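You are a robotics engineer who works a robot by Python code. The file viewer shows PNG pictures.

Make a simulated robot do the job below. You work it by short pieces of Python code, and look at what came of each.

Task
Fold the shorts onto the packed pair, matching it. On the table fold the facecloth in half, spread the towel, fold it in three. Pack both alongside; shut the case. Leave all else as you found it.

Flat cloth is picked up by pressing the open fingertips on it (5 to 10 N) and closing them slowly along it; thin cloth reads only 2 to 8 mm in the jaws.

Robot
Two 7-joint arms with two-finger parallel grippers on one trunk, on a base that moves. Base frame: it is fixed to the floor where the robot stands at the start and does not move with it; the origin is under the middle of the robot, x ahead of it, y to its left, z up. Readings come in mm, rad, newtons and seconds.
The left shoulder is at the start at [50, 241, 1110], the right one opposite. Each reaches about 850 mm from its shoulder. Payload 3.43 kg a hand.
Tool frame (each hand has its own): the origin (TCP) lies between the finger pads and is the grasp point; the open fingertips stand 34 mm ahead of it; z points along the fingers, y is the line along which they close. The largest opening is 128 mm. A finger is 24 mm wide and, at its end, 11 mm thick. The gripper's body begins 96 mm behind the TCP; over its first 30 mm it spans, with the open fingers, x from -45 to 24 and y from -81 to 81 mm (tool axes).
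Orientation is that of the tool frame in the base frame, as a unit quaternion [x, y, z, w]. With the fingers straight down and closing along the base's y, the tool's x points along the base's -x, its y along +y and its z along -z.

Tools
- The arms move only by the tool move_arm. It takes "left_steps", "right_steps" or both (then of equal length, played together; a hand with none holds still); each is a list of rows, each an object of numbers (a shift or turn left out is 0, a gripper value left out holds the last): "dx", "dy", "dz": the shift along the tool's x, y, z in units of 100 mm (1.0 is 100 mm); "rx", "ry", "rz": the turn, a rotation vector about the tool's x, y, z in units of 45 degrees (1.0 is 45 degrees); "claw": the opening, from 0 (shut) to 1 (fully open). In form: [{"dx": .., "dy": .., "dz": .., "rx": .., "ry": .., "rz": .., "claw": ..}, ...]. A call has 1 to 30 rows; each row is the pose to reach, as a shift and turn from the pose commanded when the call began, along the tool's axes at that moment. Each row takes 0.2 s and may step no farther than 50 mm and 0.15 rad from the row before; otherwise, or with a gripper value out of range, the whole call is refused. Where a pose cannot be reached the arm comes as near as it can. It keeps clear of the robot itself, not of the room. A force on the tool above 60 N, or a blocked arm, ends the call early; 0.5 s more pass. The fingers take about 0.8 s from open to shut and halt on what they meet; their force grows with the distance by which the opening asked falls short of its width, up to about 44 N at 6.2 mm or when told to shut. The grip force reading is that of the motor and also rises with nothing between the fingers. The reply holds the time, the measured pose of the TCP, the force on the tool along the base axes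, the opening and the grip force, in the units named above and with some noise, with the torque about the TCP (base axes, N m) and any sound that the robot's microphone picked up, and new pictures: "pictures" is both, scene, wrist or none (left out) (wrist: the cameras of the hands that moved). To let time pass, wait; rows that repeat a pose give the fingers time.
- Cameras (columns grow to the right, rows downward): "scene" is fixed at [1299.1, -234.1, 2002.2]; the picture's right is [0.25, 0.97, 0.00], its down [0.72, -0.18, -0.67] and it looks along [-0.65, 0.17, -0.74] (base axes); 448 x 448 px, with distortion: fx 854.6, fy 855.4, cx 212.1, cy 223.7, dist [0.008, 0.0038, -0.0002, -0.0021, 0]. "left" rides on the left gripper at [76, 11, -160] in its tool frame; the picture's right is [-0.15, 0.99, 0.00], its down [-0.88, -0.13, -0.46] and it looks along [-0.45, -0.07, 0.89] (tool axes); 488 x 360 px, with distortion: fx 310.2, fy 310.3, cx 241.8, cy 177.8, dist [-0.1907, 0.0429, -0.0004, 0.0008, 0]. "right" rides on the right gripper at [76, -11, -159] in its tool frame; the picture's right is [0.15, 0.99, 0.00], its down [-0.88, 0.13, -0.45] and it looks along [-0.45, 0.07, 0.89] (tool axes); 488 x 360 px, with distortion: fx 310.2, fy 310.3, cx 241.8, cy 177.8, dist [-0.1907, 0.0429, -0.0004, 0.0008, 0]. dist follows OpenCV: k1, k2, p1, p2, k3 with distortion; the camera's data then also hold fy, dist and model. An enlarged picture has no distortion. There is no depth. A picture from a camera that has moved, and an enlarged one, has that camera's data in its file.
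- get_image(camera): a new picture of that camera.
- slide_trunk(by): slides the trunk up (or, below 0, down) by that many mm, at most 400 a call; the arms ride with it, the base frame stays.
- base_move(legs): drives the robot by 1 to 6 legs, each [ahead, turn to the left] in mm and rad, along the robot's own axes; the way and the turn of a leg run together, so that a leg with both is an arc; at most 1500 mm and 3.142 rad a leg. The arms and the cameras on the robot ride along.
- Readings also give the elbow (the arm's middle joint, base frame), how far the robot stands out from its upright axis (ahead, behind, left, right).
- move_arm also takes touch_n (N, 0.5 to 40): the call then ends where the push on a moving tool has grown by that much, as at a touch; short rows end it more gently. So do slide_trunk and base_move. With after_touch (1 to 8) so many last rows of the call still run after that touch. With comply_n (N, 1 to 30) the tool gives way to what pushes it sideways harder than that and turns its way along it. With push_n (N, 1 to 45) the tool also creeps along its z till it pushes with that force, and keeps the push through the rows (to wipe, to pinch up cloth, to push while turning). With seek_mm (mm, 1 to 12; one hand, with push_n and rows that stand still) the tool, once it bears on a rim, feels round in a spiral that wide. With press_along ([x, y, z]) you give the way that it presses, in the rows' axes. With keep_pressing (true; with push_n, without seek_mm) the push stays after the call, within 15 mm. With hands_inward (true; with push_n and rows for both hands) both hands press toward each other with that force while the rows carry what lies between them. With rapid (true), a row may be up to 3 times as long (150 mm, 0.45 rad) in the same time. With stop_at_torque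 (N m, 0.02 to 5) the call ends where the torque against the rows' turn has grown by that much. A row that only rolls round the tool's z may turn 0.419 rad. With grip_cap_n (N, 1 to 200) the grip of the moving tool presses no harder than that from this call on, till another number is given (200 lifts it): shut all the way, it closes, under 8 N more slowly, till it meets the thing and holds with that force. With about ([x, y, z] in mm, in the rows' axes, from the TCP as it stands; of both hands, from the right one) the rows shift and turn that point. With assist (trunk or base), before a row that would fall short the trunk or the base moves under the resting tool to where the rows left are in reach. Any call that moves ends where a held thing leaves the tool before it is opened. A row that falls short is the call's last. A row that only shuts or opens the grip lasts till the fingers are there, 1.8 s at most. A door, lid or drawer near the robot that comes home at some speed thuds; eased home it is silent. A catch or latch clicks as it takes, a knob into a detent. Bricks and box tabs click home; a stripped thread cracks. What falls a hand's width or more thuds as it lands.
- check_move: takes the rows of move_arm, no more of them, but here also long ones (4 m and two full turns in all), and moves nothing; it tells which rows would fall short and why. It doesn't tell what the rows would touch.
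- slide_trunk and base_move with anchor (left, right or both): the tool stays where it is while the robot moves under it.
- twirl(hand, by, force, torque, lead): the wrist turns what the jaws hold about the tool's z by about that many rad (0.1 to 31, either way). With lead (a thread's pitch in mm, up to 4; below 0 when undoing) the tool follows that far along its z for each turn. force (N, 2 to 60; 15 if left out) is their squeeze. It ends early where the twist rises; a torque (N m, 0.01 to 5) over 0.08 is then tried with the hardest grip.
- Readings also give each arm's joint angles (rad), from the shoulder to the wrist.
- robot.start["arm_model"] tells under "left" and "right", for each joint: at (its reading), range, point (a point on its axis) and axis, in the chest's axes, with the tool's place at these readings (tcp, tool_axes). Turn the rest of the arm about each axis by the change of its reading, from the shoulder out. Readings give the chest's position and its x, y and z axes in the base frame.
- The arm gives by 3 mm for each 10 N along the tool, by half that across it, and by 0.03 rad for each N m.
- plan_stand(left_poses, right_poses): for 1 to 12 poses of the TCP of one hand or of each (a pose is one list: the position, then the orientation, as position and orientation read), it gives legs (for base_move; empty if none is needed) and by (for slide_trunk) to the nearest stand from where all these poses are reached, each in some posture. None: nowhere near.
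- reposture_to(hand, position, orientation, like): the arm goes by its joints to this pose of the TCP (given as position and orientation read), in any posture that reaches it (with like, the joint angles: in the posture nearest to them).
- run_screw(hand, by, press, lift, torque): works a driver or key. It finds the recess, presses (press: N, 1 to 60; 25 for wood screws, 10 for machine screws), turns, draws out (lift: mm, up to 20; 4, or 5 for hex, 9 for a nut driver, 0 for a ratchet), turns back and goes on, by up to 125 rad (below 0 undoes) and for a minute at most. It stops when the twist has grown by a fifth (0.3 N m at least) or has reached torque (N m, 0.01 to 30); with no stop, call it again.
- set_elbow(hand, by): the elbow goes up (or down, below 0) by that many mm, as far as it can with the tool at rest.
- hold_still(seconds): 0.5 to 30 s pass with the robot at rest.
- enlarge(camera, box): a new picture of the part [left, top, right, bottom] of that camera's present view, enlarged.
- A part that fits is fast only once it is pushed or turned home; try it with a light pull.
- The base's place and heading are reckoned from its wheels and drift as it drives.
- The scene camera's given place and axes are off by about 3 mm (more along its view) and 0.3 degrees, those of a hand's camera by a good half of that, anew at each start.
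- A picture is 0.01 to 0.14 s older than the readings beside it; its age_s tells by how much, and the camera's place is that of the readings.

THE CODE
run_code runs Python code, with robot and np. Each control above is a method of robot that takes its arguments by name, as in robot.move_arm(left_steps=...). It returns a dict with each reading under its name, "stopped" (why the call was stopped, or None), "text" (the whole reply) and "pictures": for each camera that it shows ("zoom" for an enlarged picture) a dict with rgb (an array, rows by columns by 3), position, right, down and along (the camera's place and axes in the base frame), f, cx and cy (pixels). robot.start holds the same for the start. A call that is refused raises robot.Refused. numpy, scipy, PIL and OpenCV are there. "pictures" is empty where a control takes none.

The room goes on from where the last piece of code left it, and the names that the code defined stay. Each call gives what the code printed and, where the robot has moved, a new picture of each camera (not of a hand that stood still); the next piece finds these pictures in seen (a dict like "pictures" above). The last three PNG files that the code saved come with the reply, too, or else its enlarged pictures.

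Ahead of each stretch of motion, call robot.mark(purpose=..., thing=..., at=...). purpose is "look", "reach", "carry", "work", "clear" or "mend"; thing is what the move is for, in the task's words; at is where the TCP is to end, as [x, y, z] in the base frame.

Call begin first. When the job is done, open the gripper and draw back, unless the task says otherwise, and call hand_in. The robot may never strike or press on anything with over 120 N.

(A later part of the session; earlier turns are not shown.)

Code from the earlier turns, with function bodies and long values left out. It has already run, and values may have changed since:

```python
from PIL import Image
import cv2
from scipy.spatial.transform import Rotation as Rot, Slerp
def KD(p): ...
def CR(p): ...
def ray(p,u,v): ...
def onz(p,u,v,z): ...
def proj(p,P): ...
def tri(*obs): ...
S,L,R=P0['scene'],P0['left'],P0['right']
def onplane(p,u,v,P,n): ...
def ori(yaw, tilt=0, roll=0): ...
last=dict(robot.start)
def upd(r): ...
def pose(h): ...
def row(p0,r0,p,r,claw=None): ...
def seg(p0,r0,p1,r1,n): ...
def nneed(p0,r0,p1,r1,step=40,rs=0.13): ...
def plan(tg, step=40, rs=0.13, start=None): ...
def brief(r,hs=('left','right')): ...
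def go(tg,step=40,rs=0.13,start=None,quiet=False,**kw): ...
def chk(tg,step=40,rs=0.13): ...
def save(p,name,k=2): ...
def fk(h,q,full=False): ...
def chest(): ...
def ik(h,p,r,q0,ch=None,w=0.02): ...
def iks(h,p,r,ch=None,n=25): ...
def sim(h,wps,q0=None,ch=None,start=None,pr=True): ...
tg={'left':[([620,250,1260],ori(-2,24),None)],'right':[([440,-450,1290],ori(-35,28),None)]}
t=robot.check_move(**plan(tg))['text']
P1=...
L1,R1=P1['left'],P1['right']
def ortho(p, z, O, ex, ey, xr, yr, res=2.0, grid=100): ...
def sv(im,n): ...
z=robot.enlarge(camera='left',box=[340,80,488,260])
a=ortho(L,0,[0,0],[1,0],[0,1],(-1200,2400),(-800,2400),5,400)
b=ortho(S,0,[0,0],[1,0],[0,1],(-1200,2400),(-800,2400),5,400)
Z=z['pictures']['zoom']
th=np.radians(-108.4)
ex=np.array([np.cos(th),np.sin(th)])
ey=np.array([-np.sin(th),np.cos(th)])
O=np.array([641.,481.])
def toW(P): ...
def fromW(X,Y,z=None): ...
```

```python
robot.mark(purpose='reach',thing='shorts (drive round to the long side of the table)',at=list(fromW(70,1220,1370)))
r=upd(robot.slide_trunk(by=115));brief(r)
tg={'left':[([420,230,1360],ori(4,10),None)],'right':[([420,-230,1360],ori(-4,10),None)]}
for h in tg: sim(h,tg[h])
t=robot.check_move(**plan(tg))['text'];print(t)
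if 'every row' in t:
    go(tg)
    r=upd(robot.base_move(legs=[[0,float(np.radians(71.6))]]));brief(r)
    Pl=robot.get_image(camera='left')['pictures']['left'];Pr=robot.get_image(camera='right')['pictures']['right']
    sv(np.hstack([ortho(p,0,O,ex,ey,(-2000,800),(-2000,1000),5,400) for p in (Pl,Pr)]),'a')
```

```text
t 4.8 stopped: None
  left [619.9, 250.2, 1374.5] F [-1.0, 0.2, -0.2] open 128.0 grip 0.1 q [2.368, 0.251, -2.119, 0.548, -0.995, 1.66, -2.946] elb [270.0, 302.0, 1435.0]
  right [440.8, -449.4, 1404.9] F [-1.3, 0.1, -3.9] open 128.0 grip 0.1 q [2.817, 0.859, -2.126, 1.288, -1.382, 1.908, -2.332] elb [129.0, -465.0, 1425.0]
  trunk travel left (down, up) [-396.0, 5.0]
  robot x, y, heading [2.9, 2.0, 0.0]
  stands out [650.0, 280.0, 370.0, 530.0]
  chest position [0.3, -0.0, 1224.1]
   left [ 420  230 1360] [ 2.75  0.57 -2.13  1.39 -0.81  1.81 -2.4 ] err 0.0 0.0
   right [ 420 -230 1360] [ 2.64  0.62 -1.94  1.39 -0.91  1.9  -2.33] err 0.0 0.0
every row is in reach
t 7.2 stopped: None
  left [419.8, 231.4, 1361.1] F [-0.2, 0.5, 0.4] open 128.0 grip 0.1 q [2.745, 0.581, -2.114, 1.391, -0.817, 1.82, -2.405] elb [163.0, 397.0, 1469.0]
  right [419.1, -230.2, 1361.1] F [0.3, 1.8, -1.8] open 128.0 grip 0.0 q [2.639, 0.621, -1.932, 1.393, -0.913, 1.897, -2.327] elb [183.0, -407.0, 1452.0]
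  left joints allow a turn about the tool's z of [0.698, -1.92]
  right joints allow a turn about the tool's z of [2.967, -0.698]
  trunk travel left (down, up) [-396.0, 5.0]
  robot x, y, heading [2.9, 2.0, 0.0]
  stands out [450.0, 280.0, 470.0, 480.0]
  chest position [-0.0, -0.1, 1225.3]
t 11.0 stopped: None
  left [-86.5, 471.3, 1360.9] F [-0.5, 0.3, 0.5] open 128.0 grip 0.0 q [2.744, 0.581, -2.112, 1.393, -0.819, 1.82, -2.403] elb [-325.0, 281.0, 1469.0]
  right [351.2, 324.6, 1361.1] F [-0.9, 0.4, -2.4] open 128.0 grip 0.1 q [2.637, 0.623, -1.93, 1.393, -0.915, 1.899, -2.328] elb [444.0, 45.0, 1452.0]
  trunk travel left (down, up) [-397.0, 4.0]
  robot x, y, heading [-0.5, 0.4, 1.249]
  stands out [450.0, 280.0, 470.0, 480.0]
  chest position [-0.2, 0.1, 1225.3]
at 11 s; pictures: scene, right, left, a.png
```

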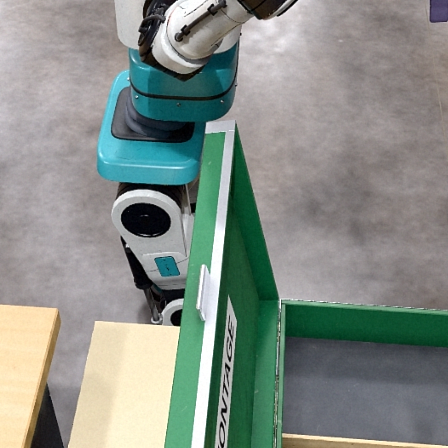

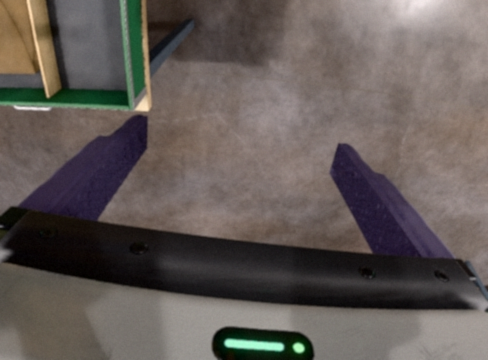

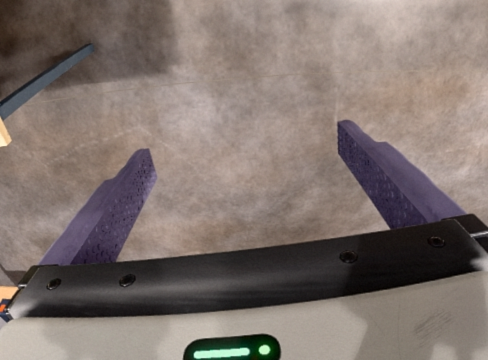

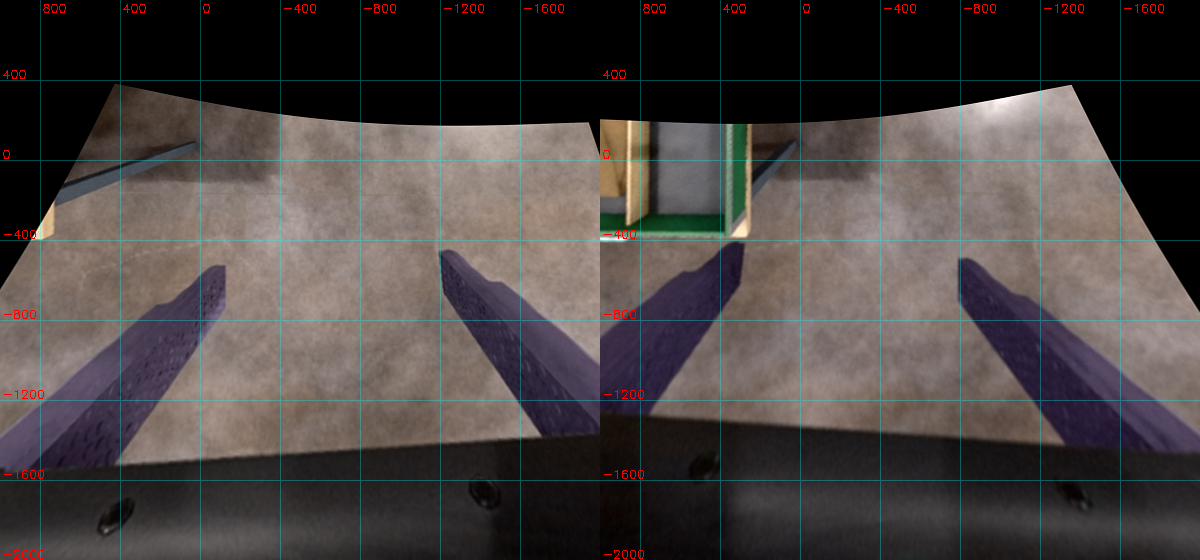

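```python
Z=robot.enlarge(camera='scene',box=[70,0,290,220])['pictures']['zoom'];save(Z,'a',2)
S2=robot.get_image(camera='scene')['pictures']['scene']
hd=1.249;fw=np.array([np.cos(hd),np.sin(hd),0]);lf=np.array([-np.sin(hd),np.cos(hd),0])
im=cv2.resize(S2['rgb'],None,fx=2,fy=2,interpolation=cv2.INTER_CUBIC)
for zz,col in [(800,(255,0,0)),(950,(255,255,0))]:
    for x in (-200,-100,0,100,200):
        a,b=proj(S2,[fw*x+lf*y+[0,0,zz] for y in(-200,200)])*2
        cv2.line(im,tuple(int(v) for v in a),tuple(int(v) for v in b),col,1)
sv(im,'b')
for uv in [(236,85),(236,60),(232,108),(130,100),(98,175)]:
    print(uv,[ (lambda P:np.array([P@fw,P@lf,P[2]]).round())(onplane(S2,*uv,lf*y,lf)) for y in(-150,-75,0,75)])
```

```text
(236, 85) [array([ 147., -150., 1082.]), array([ 144.,  -75., 1022.]), array([141.,  -0., 963.]), array([138.,  75., 903.])]
(236, 60) [array([ 146., -150., 1134.]), array([ 143.,  -75., 1078.]), array([ 140.,    0., 1022.]), array([137.,  75., 965.])]
(232, 108) [array([ 141., -150., 1031.]), array([138., -75., 968.]), array([134.,   0., 905.]), array([131.,  75., 842.])]
(130, 100) [array([ -39., -150., 1038.]), array([-53., -75., 976.]), array([-68.,  -0., 913.]), array([-83.,  75., 851.])]
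(98, 175) [array([-114., -150.,  849.]), array([-134.,  -75.,  774.]), array([-153.,   -0.,  699.]), array([-173.,   75.,  625.])]
at 11 s; pictures: a.png, b.png
```

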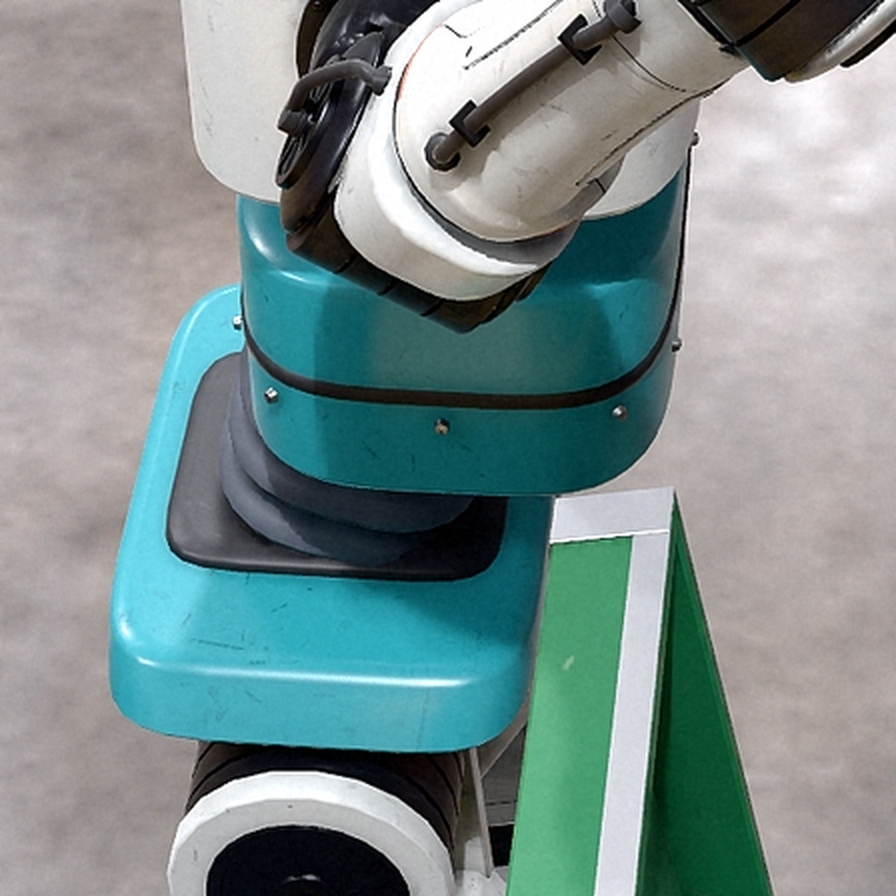

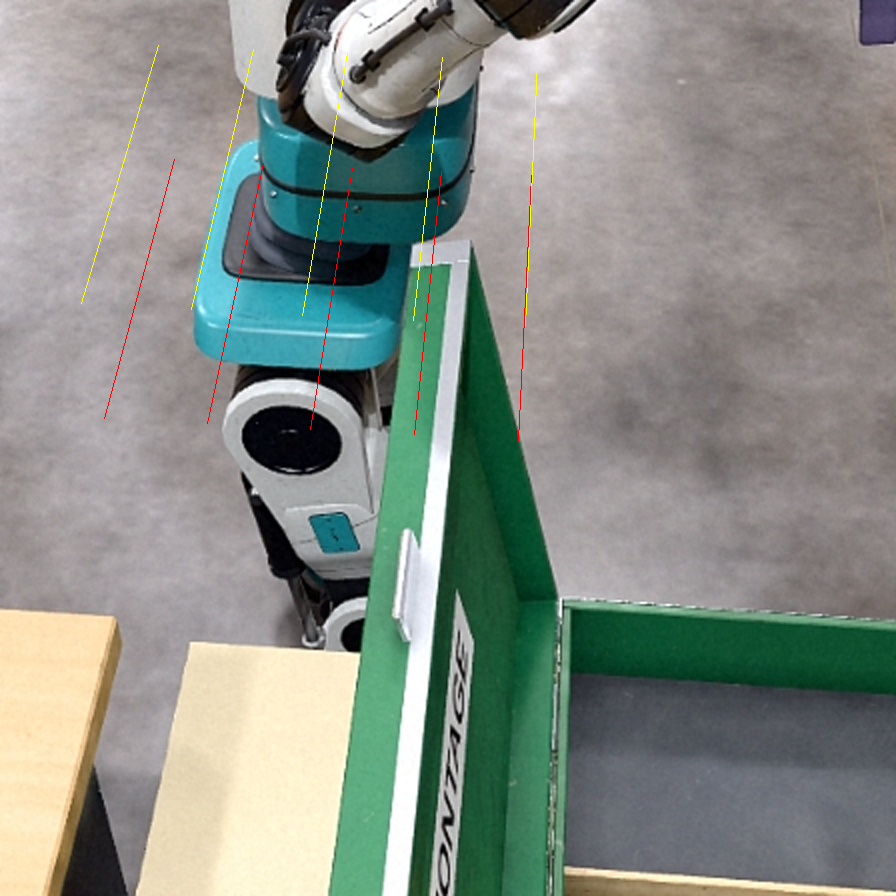

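```python
def rW():
    x,y,h=last['robot x, y, heading'];p=toW([x,y]);return np.r_[p,np.degrees((h-th+np.pi)%(2*np.pi)-np.pi)]
print(rW())
pi=float(np.pi)
r=upd(robot.base_move(legs=[[930,0],[628,-pi/2],[700,0],[393,-pi/2]]));brief(r);print(rW())
def pic(c): return robot.get_image(camera=c)['pictures'][c]
L2,R2=pic('left'),pic('right')
sv(np.vstack([ortho(p,797,O,ex,ey,(-100,800),(-100,2100),2,100) for p in (L2,R2)]),'a')
```

```text
[ 658.52 -457.    179.96]
t 27.1 stopped: None
  left [1752.1, 176.0, 1361.0] F [-0.2, 0.2, -0.1] open 128.0 grip 0.1 q [2.742, 0.581, -2.108, 1.393, -0.82, 1.822, -2.402] elb [1986.0, 372.0, 1469.0]
  right [1311.6, 311.6, 1361.1] F [0.4, -0.2, -2.6] open 128.0 grip 0.1 q [2.634, 0.623, -1.925, 1.391, -0.916, 1.901, -2.327] elb [1212.0, 589.0, 1451.0]
  trunk travel left (down, up) [-397.0, 5.0]
  robot x, y, heading [1654.0, 647.5, -1.868]
  stands out [450.0, 280.0, 470.0, 480.0]
  chest position [1654.8, 644.8, 1225.3]
  cut short leg 2, 4
[-477.74  908.66    1.37]
at 27 s; pictures: scene, right, left, a.png
```

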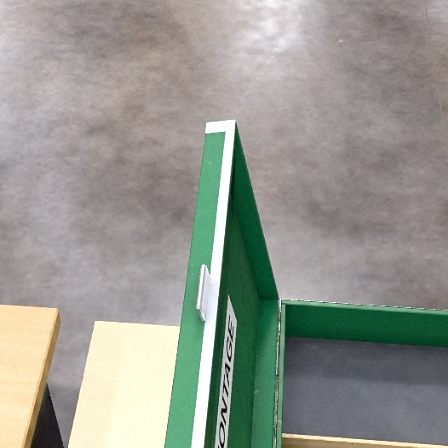

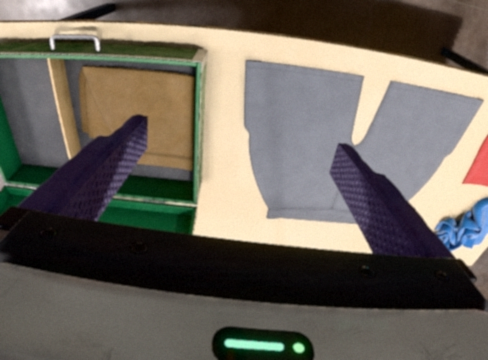

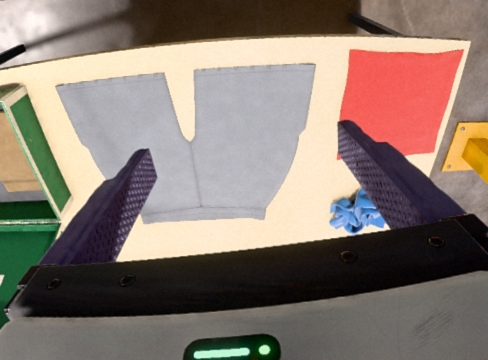

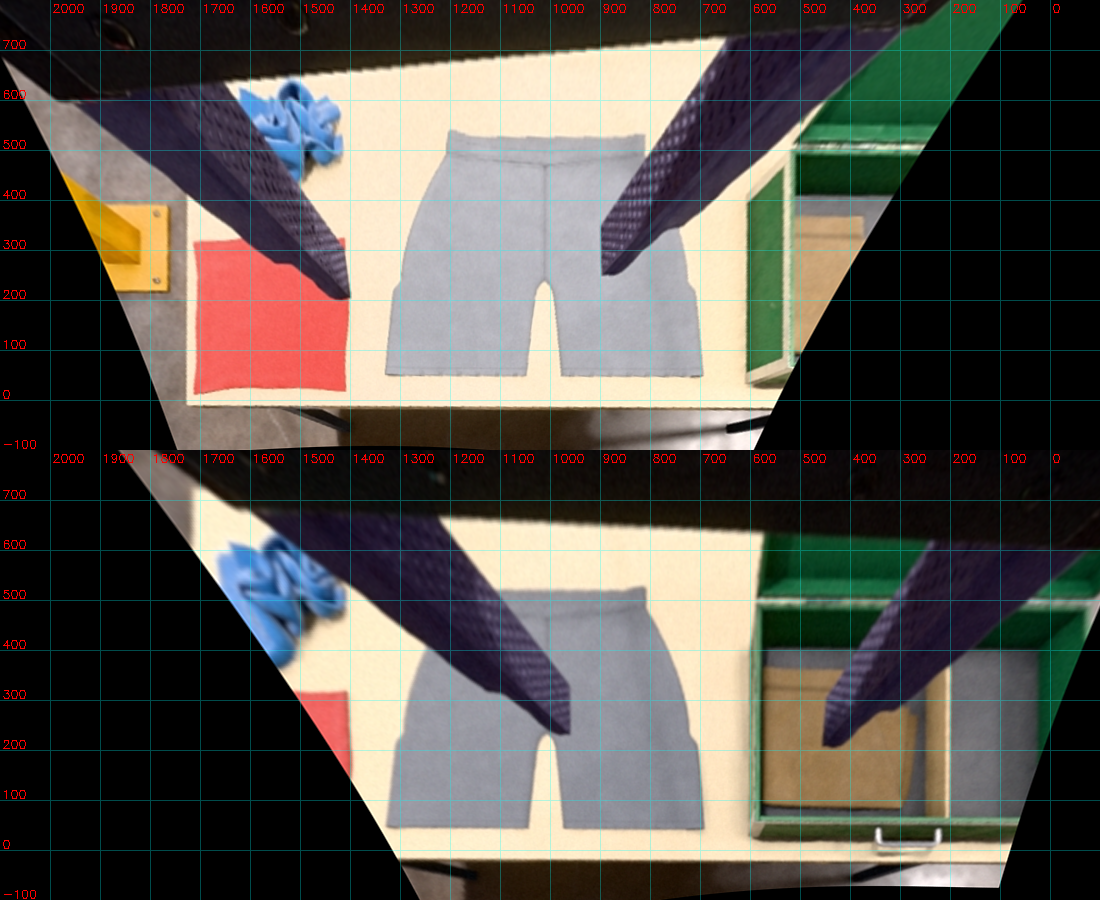

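```python
def zoom(c,box): return robot.enlarge(camera=c,box=box)['pictures']['zoom']
ZR=zoom('right',[30,30,230,190]);save(ZR,'a',2)
ZL=zoom('left',[40,40,330,240]);save(ZL,'b',2)
ZR2=zoom('right',[230,40,488,250]);save(ZR2,'c',2)
```

```text
at 27 s; pictures: a.png, b.png, c.png
```

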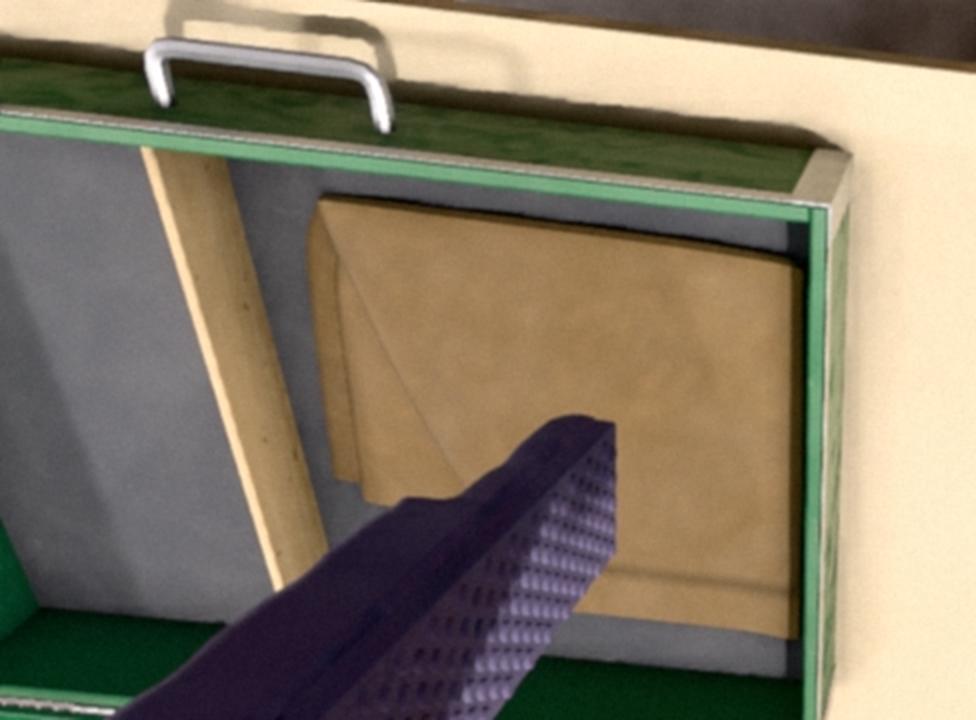

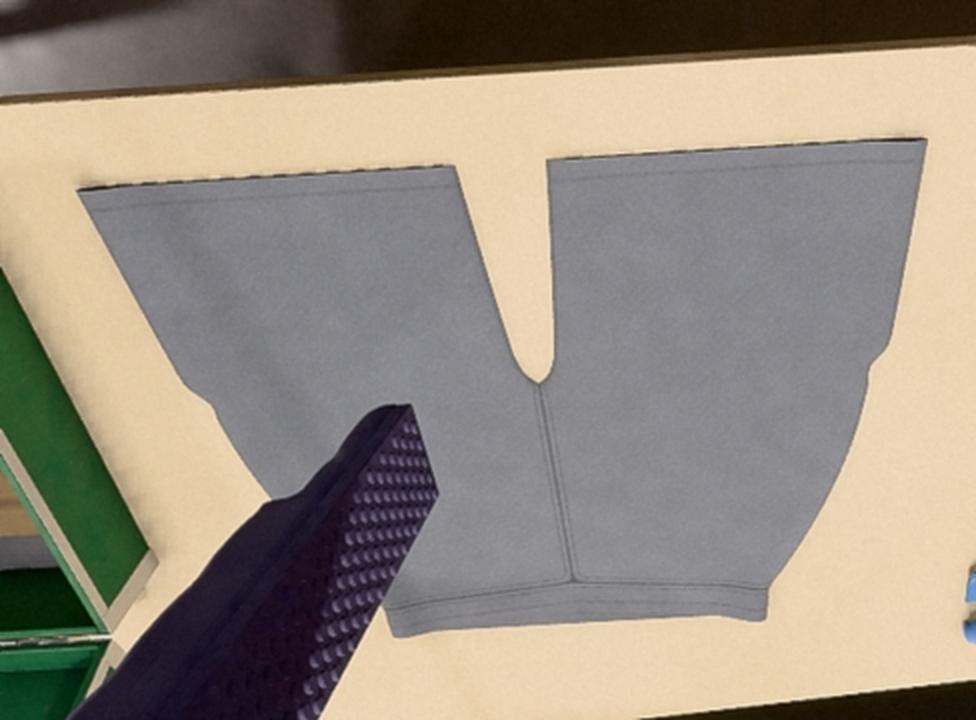

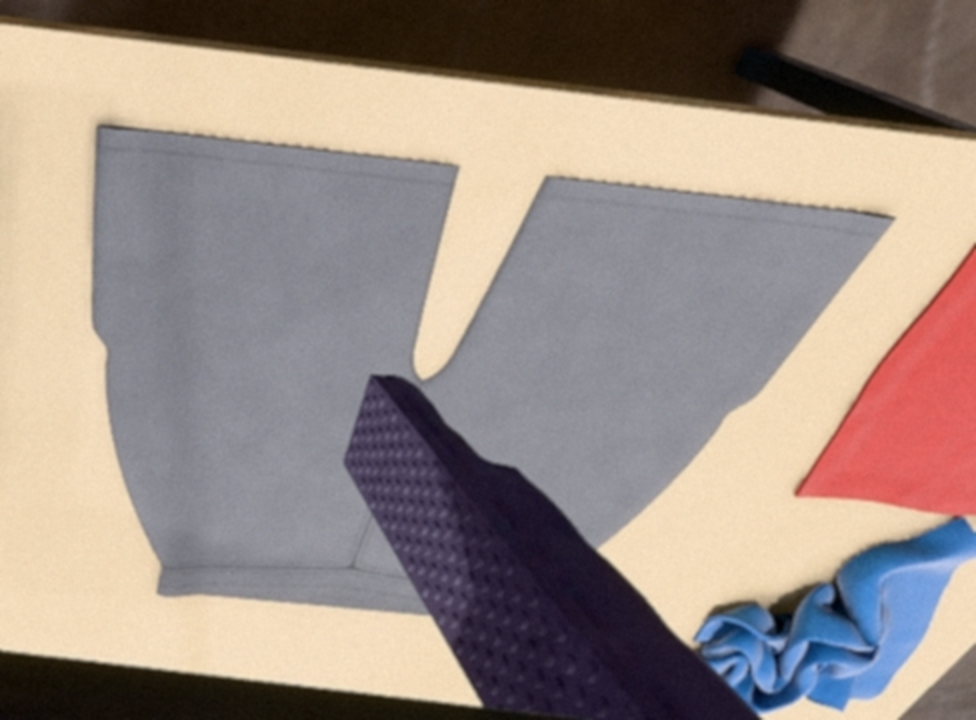

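```python
def h2(u,v): return ((u+.5)/2-.5,(v+.5)/2-.5)
pairs={'R hem outer':((78,190),(99,126)),'R hem inner':((455,166),(459,165)),'L hem inner':((548,159),(547,176)),'L hem outer':((927,139),(895,217)),'crotch':((539,383),(423,381)),'waist R':((394,637),(158,595)),'seam top':((573,580),(354,568))}
for k,(a,b) in pairs.items():
    X,e=tri((ZL,*h2(*a)),(ZR2,*h2(*b)));print(k,toW(X).round(1),e)
print('waist L',toW(onz(ZL,*h2(767,620),800)))
for k,uv,zz in [('fold R',(322,198),825),('fold L',(803,268),825),('waist L',(797,638),825),('low hem R',(336,478),812),('mid hem R',(365,500),818),('case rim front left',(831,207),900),('case foot front left',(852,153),797),('divider top front',(145,148),880),('divider foot front',(228,160),808),('handle',(160,45),850)]:
    print(k,toW(onz(ZR,*h2(*uv),zz)).round())
a=ortho(ZR,822,O,ex,ey,(0,450),(150,650),0.8,50)
b=ortho(L1,822,O,ex,ey,(0,450),(150,650),0.8,50)
sv(np.hstack([a,b]),'a')
```

```text
R hem outer [ 47.1 694.8 795.2] [2.77 2.77]
R hem inner [ 48.5 978.2 790.7] [3.03 3.03]
L hem inner [  48.5 1048.7  791.6] [2.16 2.16]
L hem outer [  50.4 1332.2  795.2] [2.57 2.57]
crotch [ 239.2 1012.1  792.6] [1.82 1.82]
waist R [532.8 811.8 796.5] [2.18 2.18]
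seam top [ 467.1 1011.4  797.3] [1.71 1.71]
waist L [ 539.85 1207.85  800.  ]
fold R [ 75. 316. 825.]
fold L [ 86. 583. 825.]
waist L [347. 580. 825.]
low hem R [262. 276. 812.]
mid hem R [273. 295. 818.]
case rim front left [ 28. 607. 900.]
case foot front left [ 28. 606. 797.]
divider top front [ 41. 262. 880.]
divider foot front [ 66. 259. 808.]
handle [ -0. 266. 850.]
at 27 s; pictures: a.png
```

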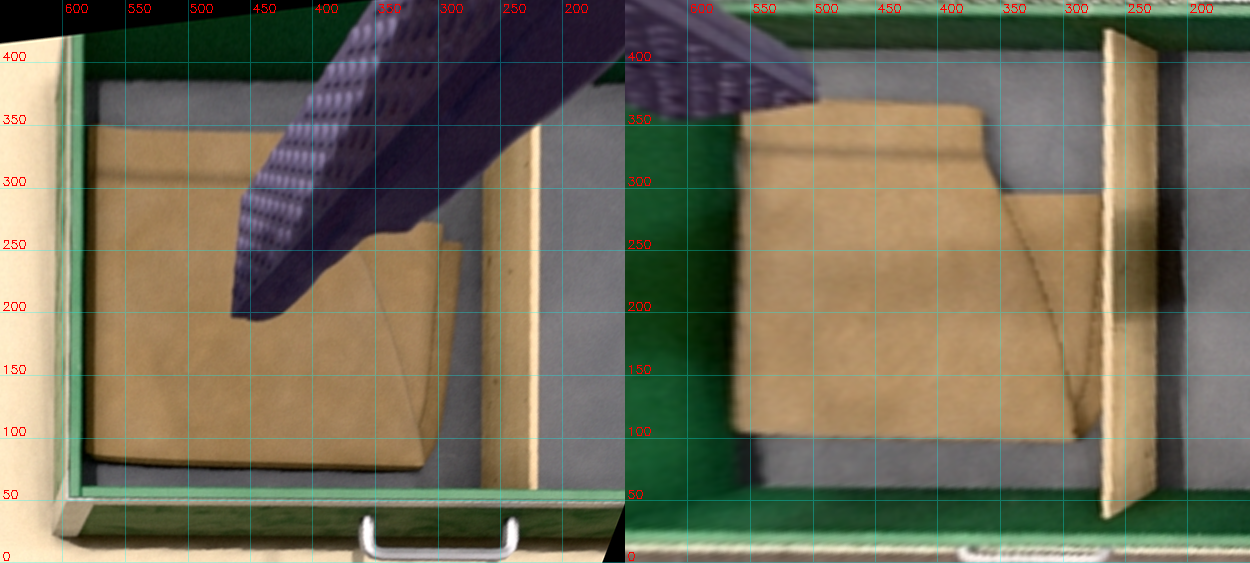

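```python
for nm,uv,xs in [('pelvis right back',(83,130),(-120,-100)),('pelvis right front',(100,182),(60,80)),('thigh outer top',(76,148),(-20,30)),('thigh outer low',(90,232),(100,150,200)),('knee',(112,290),(100,200,250)),('wheel',(87,303),(0,)),('waist R',(98,108),(100,)),('waist L',(246,90),(100,))]:
    print(nm,[onplane(S,*uv,[x,0,0],[1,0,0]).round() for x in xs])
for nm,uv,ys in [('hip centre',(146,219),(-230,)),('knee centre',(176,316),(-230,)),('pelvis front',(200,172),(-190,)),('thigh front',(190,240),(-230,))]:
    print(nm,[(lambda P:np.array([P@fw,P@lf,P[2]]).round())(onplane(S2,*uv,lf*y,lf)) for y in ys])
THW=np.degrees(th)
def W(X,Y,z,yaw=0,tilt=0,roll=0,c=None): return (fromW(X,Y,z),ori(THW+yaw,tilt,roll),c)
def tipW(X,Y,z,yaw=0,tilt=0,roll=0,c=None):
    r=ori(THW+yaw,tilt,roll);return (fromW(X,Y,z)-r.apply([0,0,34]),r,c)
def chW(X,Y,h,z): return (fromW(X,Y,z),Rot.from_euler('z',THW+h,degrees=True).as_matrix())
qn=np.array([1.86,.77,-1.86,1.6,-1.39,1.44,-2.12])
for zc in(1110,1170):
  for stand in [(-235,1000,30),(-245,980,40)]:
    ch=chW(*stand,zc);print(stand,zc)
    for h,nm,w in [('right','B start',tipW(500,1185,795,0,22)),('right','B start',tipW(500,1185,795,10,25)),('right','B mid',tipW(500,1010,960,0,22)),('right','B end',tipW(500,835,805,0,15)),('left','A start',tipW(80,1300,795,45)),('left','A lag',tipW(120,960,950,45,0,-20))]:
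        q,e,a=ik(h,w[0],w[1],qn,ch);print('  ',nm,q,round(e,1),round(a,3))
```

```text
pelvis right back [array([-120., -159.,  771.]), array([-100., -161.,  788.])]
pelvis right front [array([  60., -151.,  784.]), array([  80., -152.,  804.])]
thigh outer top [array([ -20., -184.,  813.]), array([  30., -186.,  858.])]
thigh outer low [array([ 100., -187.,  687.]), array([ 150., -189.,  742.]), array([ 200., -191.,  796.])]
knee [array([ 100., -159.,  484.]), array([ 200., -166.,  610.]), array([ 250., -169.,  674.])]
wheel [array([   0., -218.,  326.])]
waist R [array([ 100., -139., 1007.])]
waist L [array([100., 137., 993.])]
hip centre [array([ -13., -230.,  819.])]
knee centre [array([  34., -230.,  516.])]
pelvis front [array([  86., -190.,  910.])]
thigh front [array([  69., -230.,  766.])]
(-235, 1000, 30) 1110
   B start [ 1.56  0.09 -1.96  0.51 -1.56  1.15 -2.13] 0.1 0.002
   B start [ 1.59  0.22 -1.96  0.77 -1.65  1.05 -2.15] 0.0 0.001
   B mid [ 1.96  0.72 -1.91  1.25 -1.6   1.39 -2.11] 0.0 0.0
   B end [ 1.75  1.12 -1.98  1.34 -1.62  1.16 -2.37] 0.0 0.0
   A start [ 1.72  0.51 -1.9   1.84 -1.51  1.3  -1.58] 0.0 0.0
   A lag [ 2.   -0.17 -1.58  1.7  -1.35  1.14 -0.99] 0.0 0.001
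(-245, 980, 40) 1110
   B start [ 1.61  0.39 -1.98  0.79 -1.62  1.15 -1.97] 0.0 0.001
   B start [ 1.63  0.48 -1.99  0.97 -1.71  1.06 -2.02] 0.0 0.0
   B mid [ 2.01  0.96 -1.92  1.38 -1.67  1.45 -2.05] 0.0 0.0
   B end [ 1.79  1.37 -1.98  1.45 -1.7   1.2  -2.33] 0.0 0.0
   A start [ 1.69  0.28 -1.86  1.59 -1.46  1.31 -1.78] 0.0 0.0
   A lag [ 1.98 -0.28 -1.56  1.57 -1.31  1.14 -1.19] 0.0 0.001
(-235, 1000, 30) 1170
   B start [ 1.42  0.   -1.97  0.31 -1.55  1.06 -2.2 ] 0.3 0.005
   B start [ 1.48  0.17 -1.99  0.65 -1.66  0.96 -2.16] 0.1 0.001
   B mid [ 1.87  0.74 -1.94  1.3  -1.66  1.29 -2.05] 0.0 0.0
   B end [ 1.63  1.08 -2.01  1.29 -1.63  1.01 -2.35] 0.0 0.0
   A start [ 1.59  0.49 -1.94  1.8  -1.63  1.22 -1.56] 0.0 0.001
   A lag [ 1.81 -0.18 -1.63  1.74 -1.56  1.14 -0.92] 0.0 0.001
(-245, 980, 40) 1170
   B start [ 1.49  0.33 -2.    0.68 -1.63  1.05 -1.98] 0.1 0.001
   B start [ 1.52  0.44 -2.01  0.88 -1.73  0.96 -2.01] 0.0 0.0
   B mid [ 1.91  0.98 -1.95  1.42 -1.72  1.34 -1.99] 0.0 0.0
   B end [ 1.67  1.33 -2.04  1.4  -1.68  1.02 -2.31] 0.0 0.0
   A start [ 1.58  0.26 -1.91  1.54 -1.56  1.23 -1.77] 0.0 0.0
   A lag [ 1.82 -0.3  -1.63  1.61 -1.49  1.11 -1.13] 0.0 0.001
at 27 s; pictures: none, as the robot has not moved
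```

```python
robot.mark(purpose='reach',thing='shorts: left hem corner and left waist corner',at=list(fromW(80,1300,830)))
r=upd(robot.base_move(legs=[[250,float(np.radians(35))]]));brief(r);print(rW())
L3,R3=pic('left'),pic('right')
sv(np.vstack([ortho(p,795,O,ex,ey,(-100,750),(600,1900),1.5,100) for p in (L3,R3)]),'a')
```

```text
t 29.7 stopped: None
  left [2005.9, 73.3, 1361.3] F [-0.9, 0.8, -1.1] open 128.0 grip 0.0 q [2.742, 0.581, -2.107, 1.391, -0.82, 1.824, -2.402] elb [2086.0, 367.0, 1469.0]
  right [1566.4, -66.8, 1361.7] F [1.3, 0.0, -1.4] open 128.0 grip 0.1 q [2.634, 0.623, -1.923, 1.391, -0.916, 1.902, -2.327] elb [1327.0, 103.0, 1451.0]
  trunk travel left (down, up) [-397.0, 4.0]
  robot x, y, heading [1661.9, 405.2, -1.267]
  stands out [450.0, 280.0, 470.0, 480.0]
  chest position [1658.1, 402.4, 1225.3]
[-250.32  992.63   35.81]
at 30 s; pictures: scene, right, left, a.png
```

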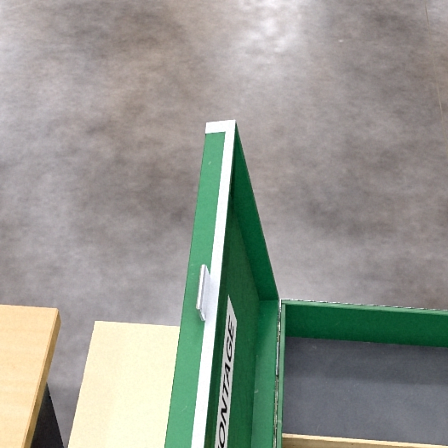

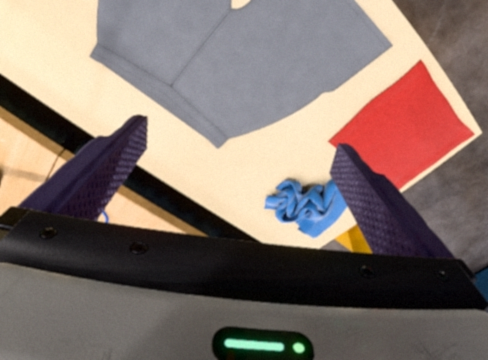

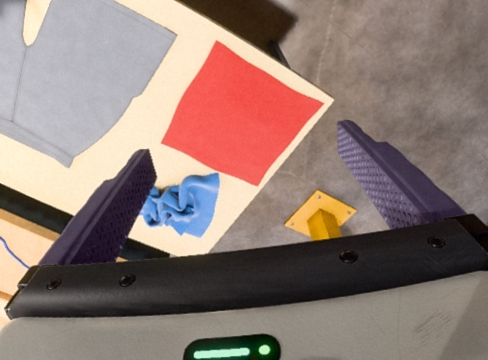

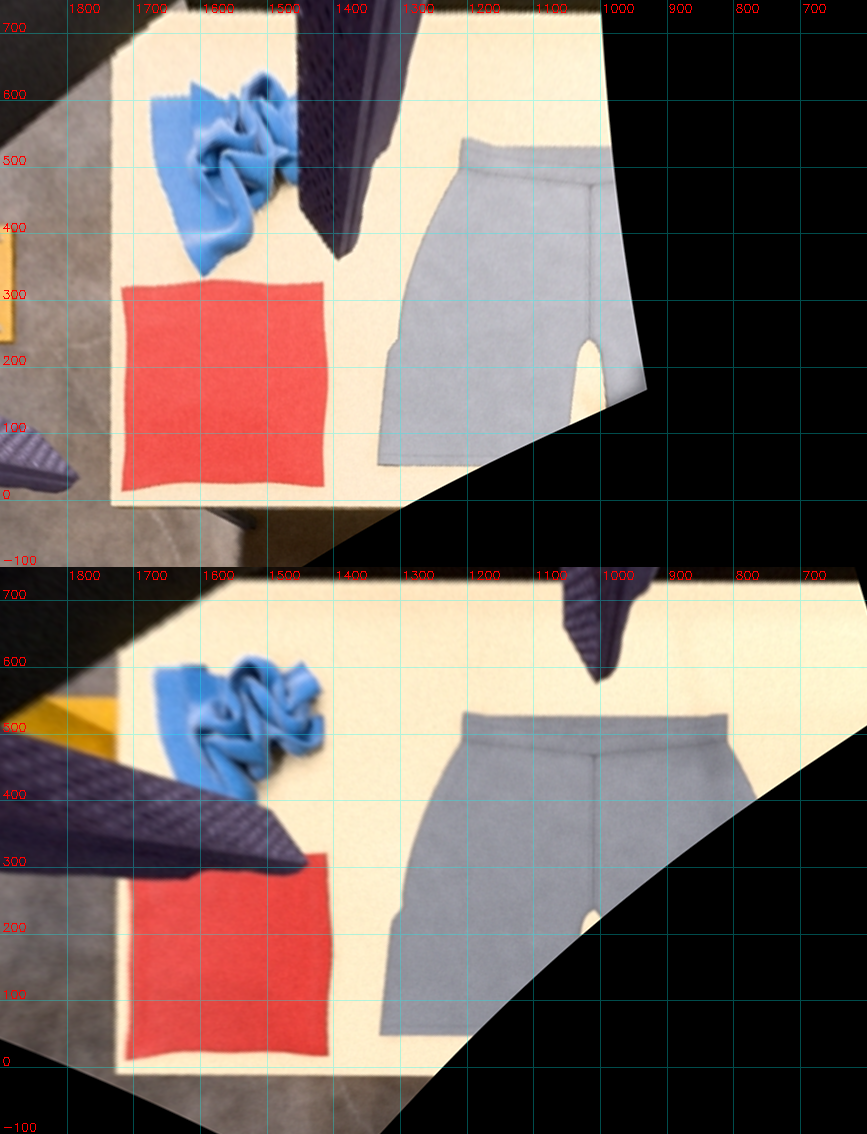

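```python
r=upd(robot.slide_trunk(by=-85));print(r['chest position'])
tg={'left':[tipW(78,1303,870,45,0,0,56)],'right':[tipW(490,1178,870,3,28,0,56)]}
for h in tg: sim(h,tg[h])
t=robot.check_move(**plan(tg))['text'];print(t)
def tip(h):
    p,r=pose(h);return toW(p+r.apply([0,0,34]))
if 'every row' in t:
    r=go(tg,pictures='wrist');print(tip('left'),tip('right'))
    L4,R4=r['pictures']['left'],r['pictures']['right']
    sv(np.hstack([ortho(L4,796,O,ex,ey,(-50,300),(1150,1500),.6,50),ortho(R4,796,O,ex,ey,(350,700),(1000,1350),.6,50)]),'a')
```

```text
[1658.2, 402.2, 1140.2]
   left [1853.   -4.  904.] [ 2.12  0.2  -2.28  1.69 -1.    1.01 -1.87] err 0.0 0.0
   right [1608. -340.  900.] [ 1.83  0.35 -2.26  1.03 -1.53  1.03 -1.85] err 0.0 0.0
every row is in reach
t 34.1 stopped: None
  left [1851.9, -4.5, 903.6] F [-1.0, 0.4, 0.1] open 55.9 grip 0.0 q [2.086, 0.225, -2.227, 1.686, -1.063, 1.054, -1.834] elb [2037.0, 185.0, 1280.0]
  right [1608.3, -340.6, 898.9] F [-0.1, -0.1, -3.1] open 55.8 grip 0.0 q [1.798, 0.367, -2.196, 1.021, -1.578, 1.058, -1.855] elb [1441.0, -25.1, 1195.0]
  left joints allow a turn about the tool's z of [1.222, -5.061]
  right joints allow a turn about the tool's z of [4.887, -1.047]
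  trunk travel left (down, up) [-312.0, 89.0]
  robot x, y, heading [1661.9, 405.0, -1.265]
  stands out [740.0, 280.0, 360.0, 410.0]
  chest position [1658.1, 402.2, 1140.5]
[  78.42 1302.39  869.6 ] [ 490.11 1178.05  868.83]
at 34 s; pictures: scene, right, left, a.png
```

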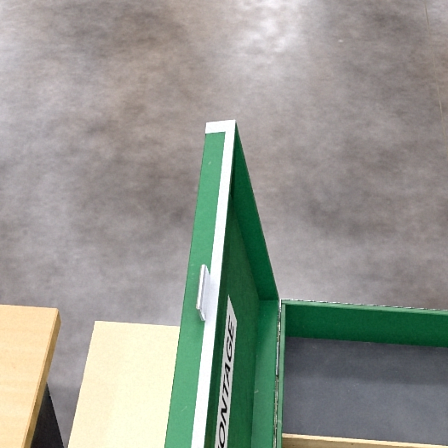

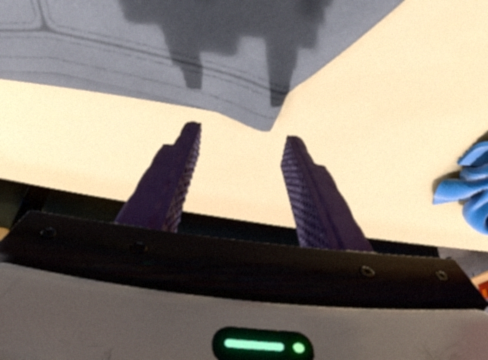

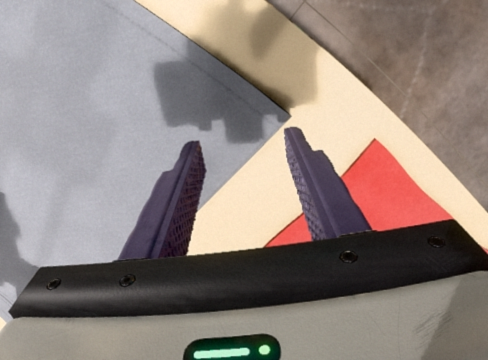

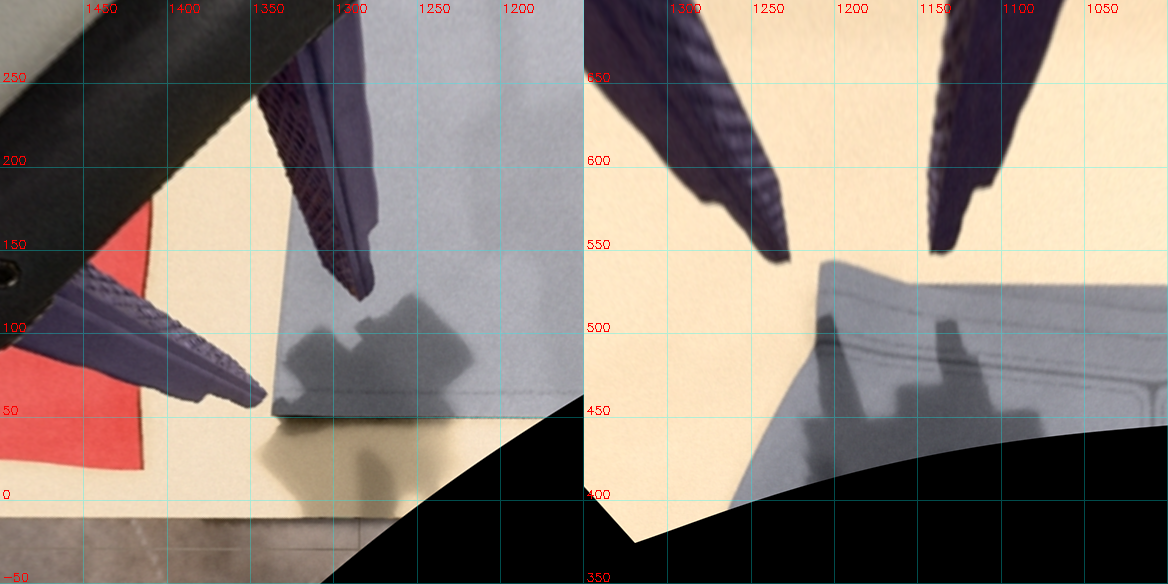

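```python
tg={'left':[tipW(84,1303,806,45,0,0,56)],'right':[tipW(512,1173,812,3,28,0,56)]}
r=go(tg,step=30);print(tip('left'),tip('right'))
r=upd(robot.move_arm(left_steps=[{}]*6,right_steps=[{}]*6,push_n=7,pictures='wrist'));brief(r);print(tip('left'),tip('right'))
print(r['text'])
```

```text
t 35.1 stopped: None
  left [1850.8, -10.5, 840.0] F [0.0, 0.4, 0.6] open 55.9 grip 0.0 q [1.923, 0.202, -2.246, 1.634, -1.192, 0.984, -1.792] elb [2037.0, 164.0, 1236.0]
  right [1596.7, -359.8, 842.2] F [0.4, 0.1, -4.2] open 55.8 grip 0.2 q [1.655, 0.33, -2.197, 0.86, -1.593, 0.963, -1.911] elb [1454.0, -29.0, 1154.0]
  left joints allow a turn about the tool's z of [1.222, -4.887]
  right joints allow a turn about the tool's z of [4.887, -1.047]
  trunk travel left (down, up) [-312.0, 89.0]
  robot x, y, heading [1661.9, 405.0, -1.265]
  stands out [750.0, 280.0, 360.0, 400.0]
  chest position [1658.1, 402.1, 1141.1]
[  84.54 1302.94  806.  ] [ 512.13 1173.1   812.2 ]
t 36.5 stopped: None
  left [1850.7, -10.4, 836.7] F [-0.1, 0.1, 7.7] open 55.9 grip 0.4 q [1.915, 0.199, -2.248, 1.628, -1.199, 0.979, -1.789] elb [2036.0, 163.0, 1233.0]
  right [1595.8, -363.9, 838.2] F [0.4, 4.5, 4.8] open 55.8 grip 0.7 q [1.63, 0.314, -2.189, 0.81, -1.585, 0.958, -1.939] elb [1459.0, -29.0, 1147.0]
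  left joints allow a turn about the tool's z of [1.222, -4.887]
  right joints allow a turn about the tool's z of [4.887, -1.047]
  trunk travel left (down, up) [-312.0, 89.0]
  robot x, y, heading [1661.9, 405.0, -1.265]
  stands out [750.0, 280.0, 350.0, 390.0]
  chest position [1658.1, 403.6, 1141.1]
[  84.49 1302.88  802.7 ] [ 516.39 1173.54  808.25]
time_s: 36.5
left_position: [1850.7, -10.4, 836.7]
left_orientation: [0.526, 0.851, -0.001, -0.001]
left_ft_force: [-0.1, 0.1, 7.7]
left_mean force: [-0.37, -0.01, 4.84]
left_torque: [0.19, 0.04, 0.08]
left_opening: 55.9
left_grip_force: 0.4
left_joint angles: [1.915, 0.199, -2.248, 1.628, -1.199, 0.979, -1.789]
left_elbow: [2036.0, 163.0, 1233.0]
right_position: [1595.8, -363.9, 838.2]
right_orientation: [0.771, 0.588, -0.194, 0.148]
right_ft_force: [0.4, 4.5, 4.8]
right_mean force: [0.51, 3.82, 2.36]
right_torque: [-0.46, 0.37, 0.09]
right_opening: 55.8
right_grip_force: 0.7
right_joint angles: [1.63, 0.314, -2.189, 0.81, -1.585, 0.958, -1.939]
right_elbow: [1459.0, -29.0, 1147.0]
left joints allow a turn about the tool's z of: [1.222, -4.887]
right joints allow a turn about the tool's z of: [4.887, -1.047]
trunk travel left (down, up): [-312.0, 89.0]
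robot x, y, heading: [1661.9, 405.0, -1.265]
stands out: [750.0, 280.0, 350.0, 390.0]
chest position: [1658.1, 403.6, 1141.1]
chest axes: [[0.3049, -0.9524, 0.0018], [0.9524, 0.3049, -0.0004], [-0.0001, 0.0019, 1.0]]
at 37 s; pictures: scene, right, left
```

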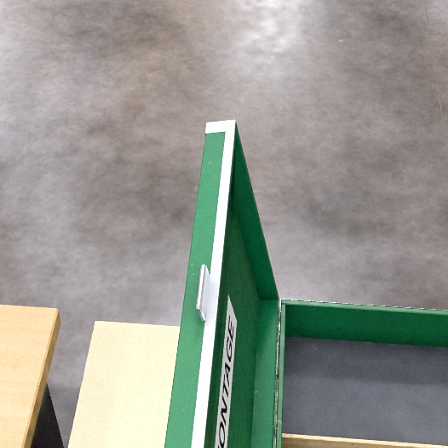

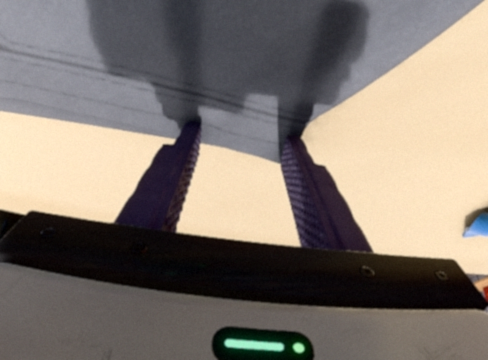

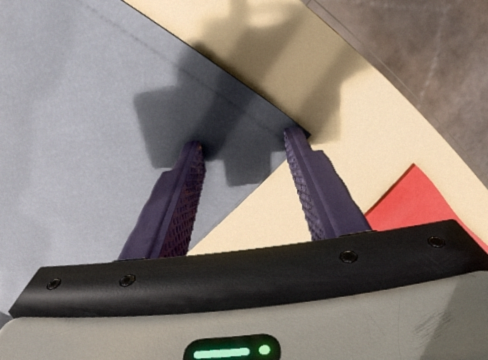

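```python
def closerows(o0,shift,n=10,pre=1,post=2):
    rows=[{'claw':o0/128}]*pre
    for i in range(1,n+1): rows.append({'dy':shift/100*i/n,'claw':o0*(1-i/n)/128})
    return rows+[rows[-1]]*post
robot.mark(purpose='work',thing='shorts: pinch the two left corners',at=list(pose('left')[0]))
r=upd(robot.move_arm(left_steps=closerows(56,-20),right_steps=closerows(56,-20),push_n=7,pictures='wrist'));brief(r);print(tip('left'),tip('right'))
save(zoom('left',[150,60,350,210]),'a',1);save(zoom('right',[150,60,350,210]),'b',1)
```

```text
t 39.3 stopped: None
  left [1834.1, -19.2, 836.8] F [2.0, 0.7, 6.3] open 4.2 grip 7.3 q [1.897, 0.152, -2.227, 1.581, -1.192, 0.991, -1.777] elb [2024.0, 155.0, 1228.0]
  right [1579.3, -360.8, 838.5] F [3.3, 2.2, 6.5] open 6.6 grip 14.6 q [1.656, 0.38, -2.204, 0.904, -1.616, 0.93, -1.902] elb [1438.0, -29.0, 1154.0]
  left joints allow a turn about the tool's z of [1.222, -5.061]
  right joints allow a turn about the tool's z of [4.887, -1.047]
  trunk travel left (down, up) [-312.0, 89.0]
  robot x, y, heading [1661.9, 405.0, -1.265]
  stands out [730.0, 280.0, 340.0, 410.0]
  chest position [1658.5, 403.7, 1141.1]
[  98.29 1289.93  802.8 ] [ 518.85 1157.23  808.67]
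at 39 s; pictures: scene, right, left, a.png, b.png
```

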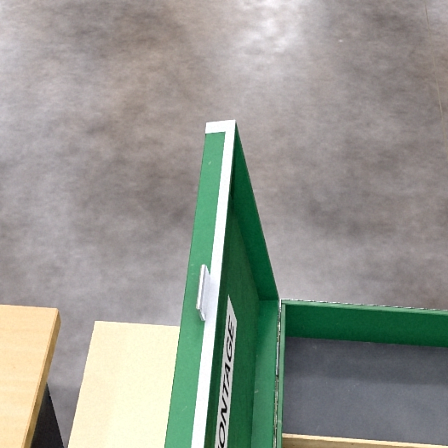

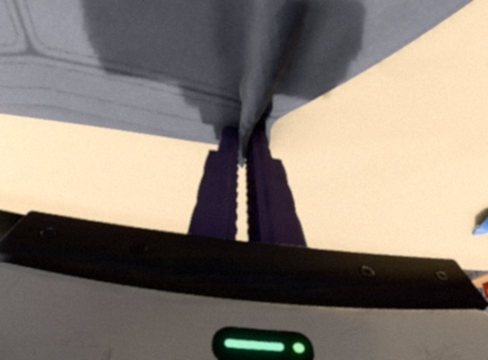

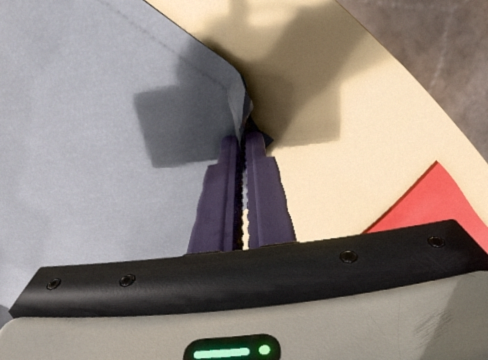

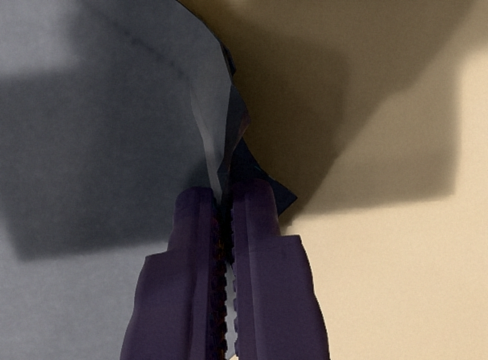

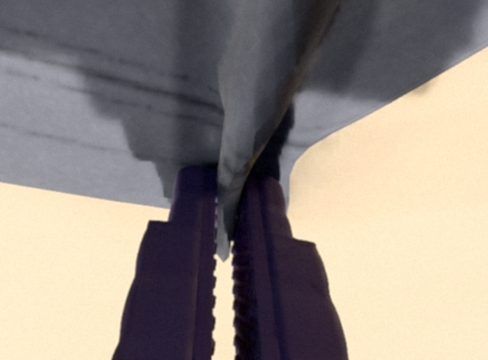

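```python
Aw=[tipW(100,1265,880,42,0,0),tipW(102,1200,975,35,0,0),tipW(105,1110,1040,25,0,-5),tipW(110,1030,1060,20,0,-12),tipW(135,995,1045,20,0,-16),tipW(160,980,1025,20,0,-20)]
Bw=[tipW(518,1135,852,3,28,3),tipW(517,1100,892,3,26,8),tipW(516,1055,915,3,24,15),tipW(515,1008,918,2,20,24),tipW(514,945,882,0,14,34),tipW(513,892,826,0,8,42)]
tg={'left':Aw,'right':Bw}
for h in tg: sim(h,tg[h])
print([round(float(np.linalg.norm((a[0]+a[1].apply([0,0,34]))-(b[0]+b[1].apply([0,0,34]))))) for a,b in zip(Aw,Bw)], np.linalg.norm(tip('left')-tip('right')))
print(len(plan(tg,30)['left_steps']));chk(tg,30)
```

```text
left [1810.  -13.  914.] [ 2.03  0.15 -2.11  1.61 -1.09  1.14 -1.82] err 0.0 0.0
   left [1747.    5. 1009.] [ 2.16  0.06 -1.94  1.55 -0.95  1.32 -1.87] err 0.0 0.0
   left [1664.   31. 1074.] [ 2.23 -0.05 -1.76  1.45 -0.85  1.39 -1.94] err 0.0 0.0
   left [1591.   52. 1093.] [ 2.23 -0.16 -1.66  1.39 -0.82  1.33 -1.94] err 0.0 0.0
   left [1552.   39. 1078.] [ 2.18 -0.24 -1.66  1.3  -0.83  1.25 -1.95] err 0.0 0.0
   left [1532.   20. 1057.] [ 2.11 -0.28 -1.69  1.24 -0.86  1.18 -1.98] err 0.0 0.0
   right [1557. -353.  882.] [ 1.77  0.51 -2.2   1.07 -1.61  0.95 -1.89] err 0.0 0.0
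   right [1521. -341.  922.] [ 1.88  0.69 -2.17  1.23 -1.57  0.96 -1.95] err 0.0 0.0
   right [1475. -326.  945.] [ 1.94  0.91 -2.13  1.35 -1.52  0.93 -2.06] err 0.0 0.0
   right [1426. -311.  947.] [ 1.93  1.11 -2.07  1.37 -1.36  0.9  -2.27] err 0.0 0.0
   right [1361. -291.  909.] [ 1.77  1.28 -1.99  1.26 -1.02  0.86 -2.67] err 0.0 0.0
   right [1306. -276.  851.] [ 0.8   1.2  -0.79  0.93 -1.1   1.16 -3.  ] err 0.2 0.009
[439, 435, 433, 430, 416, 415] 441.039464801446
20
every row is in reach
at 39 s; pictures: scene
```

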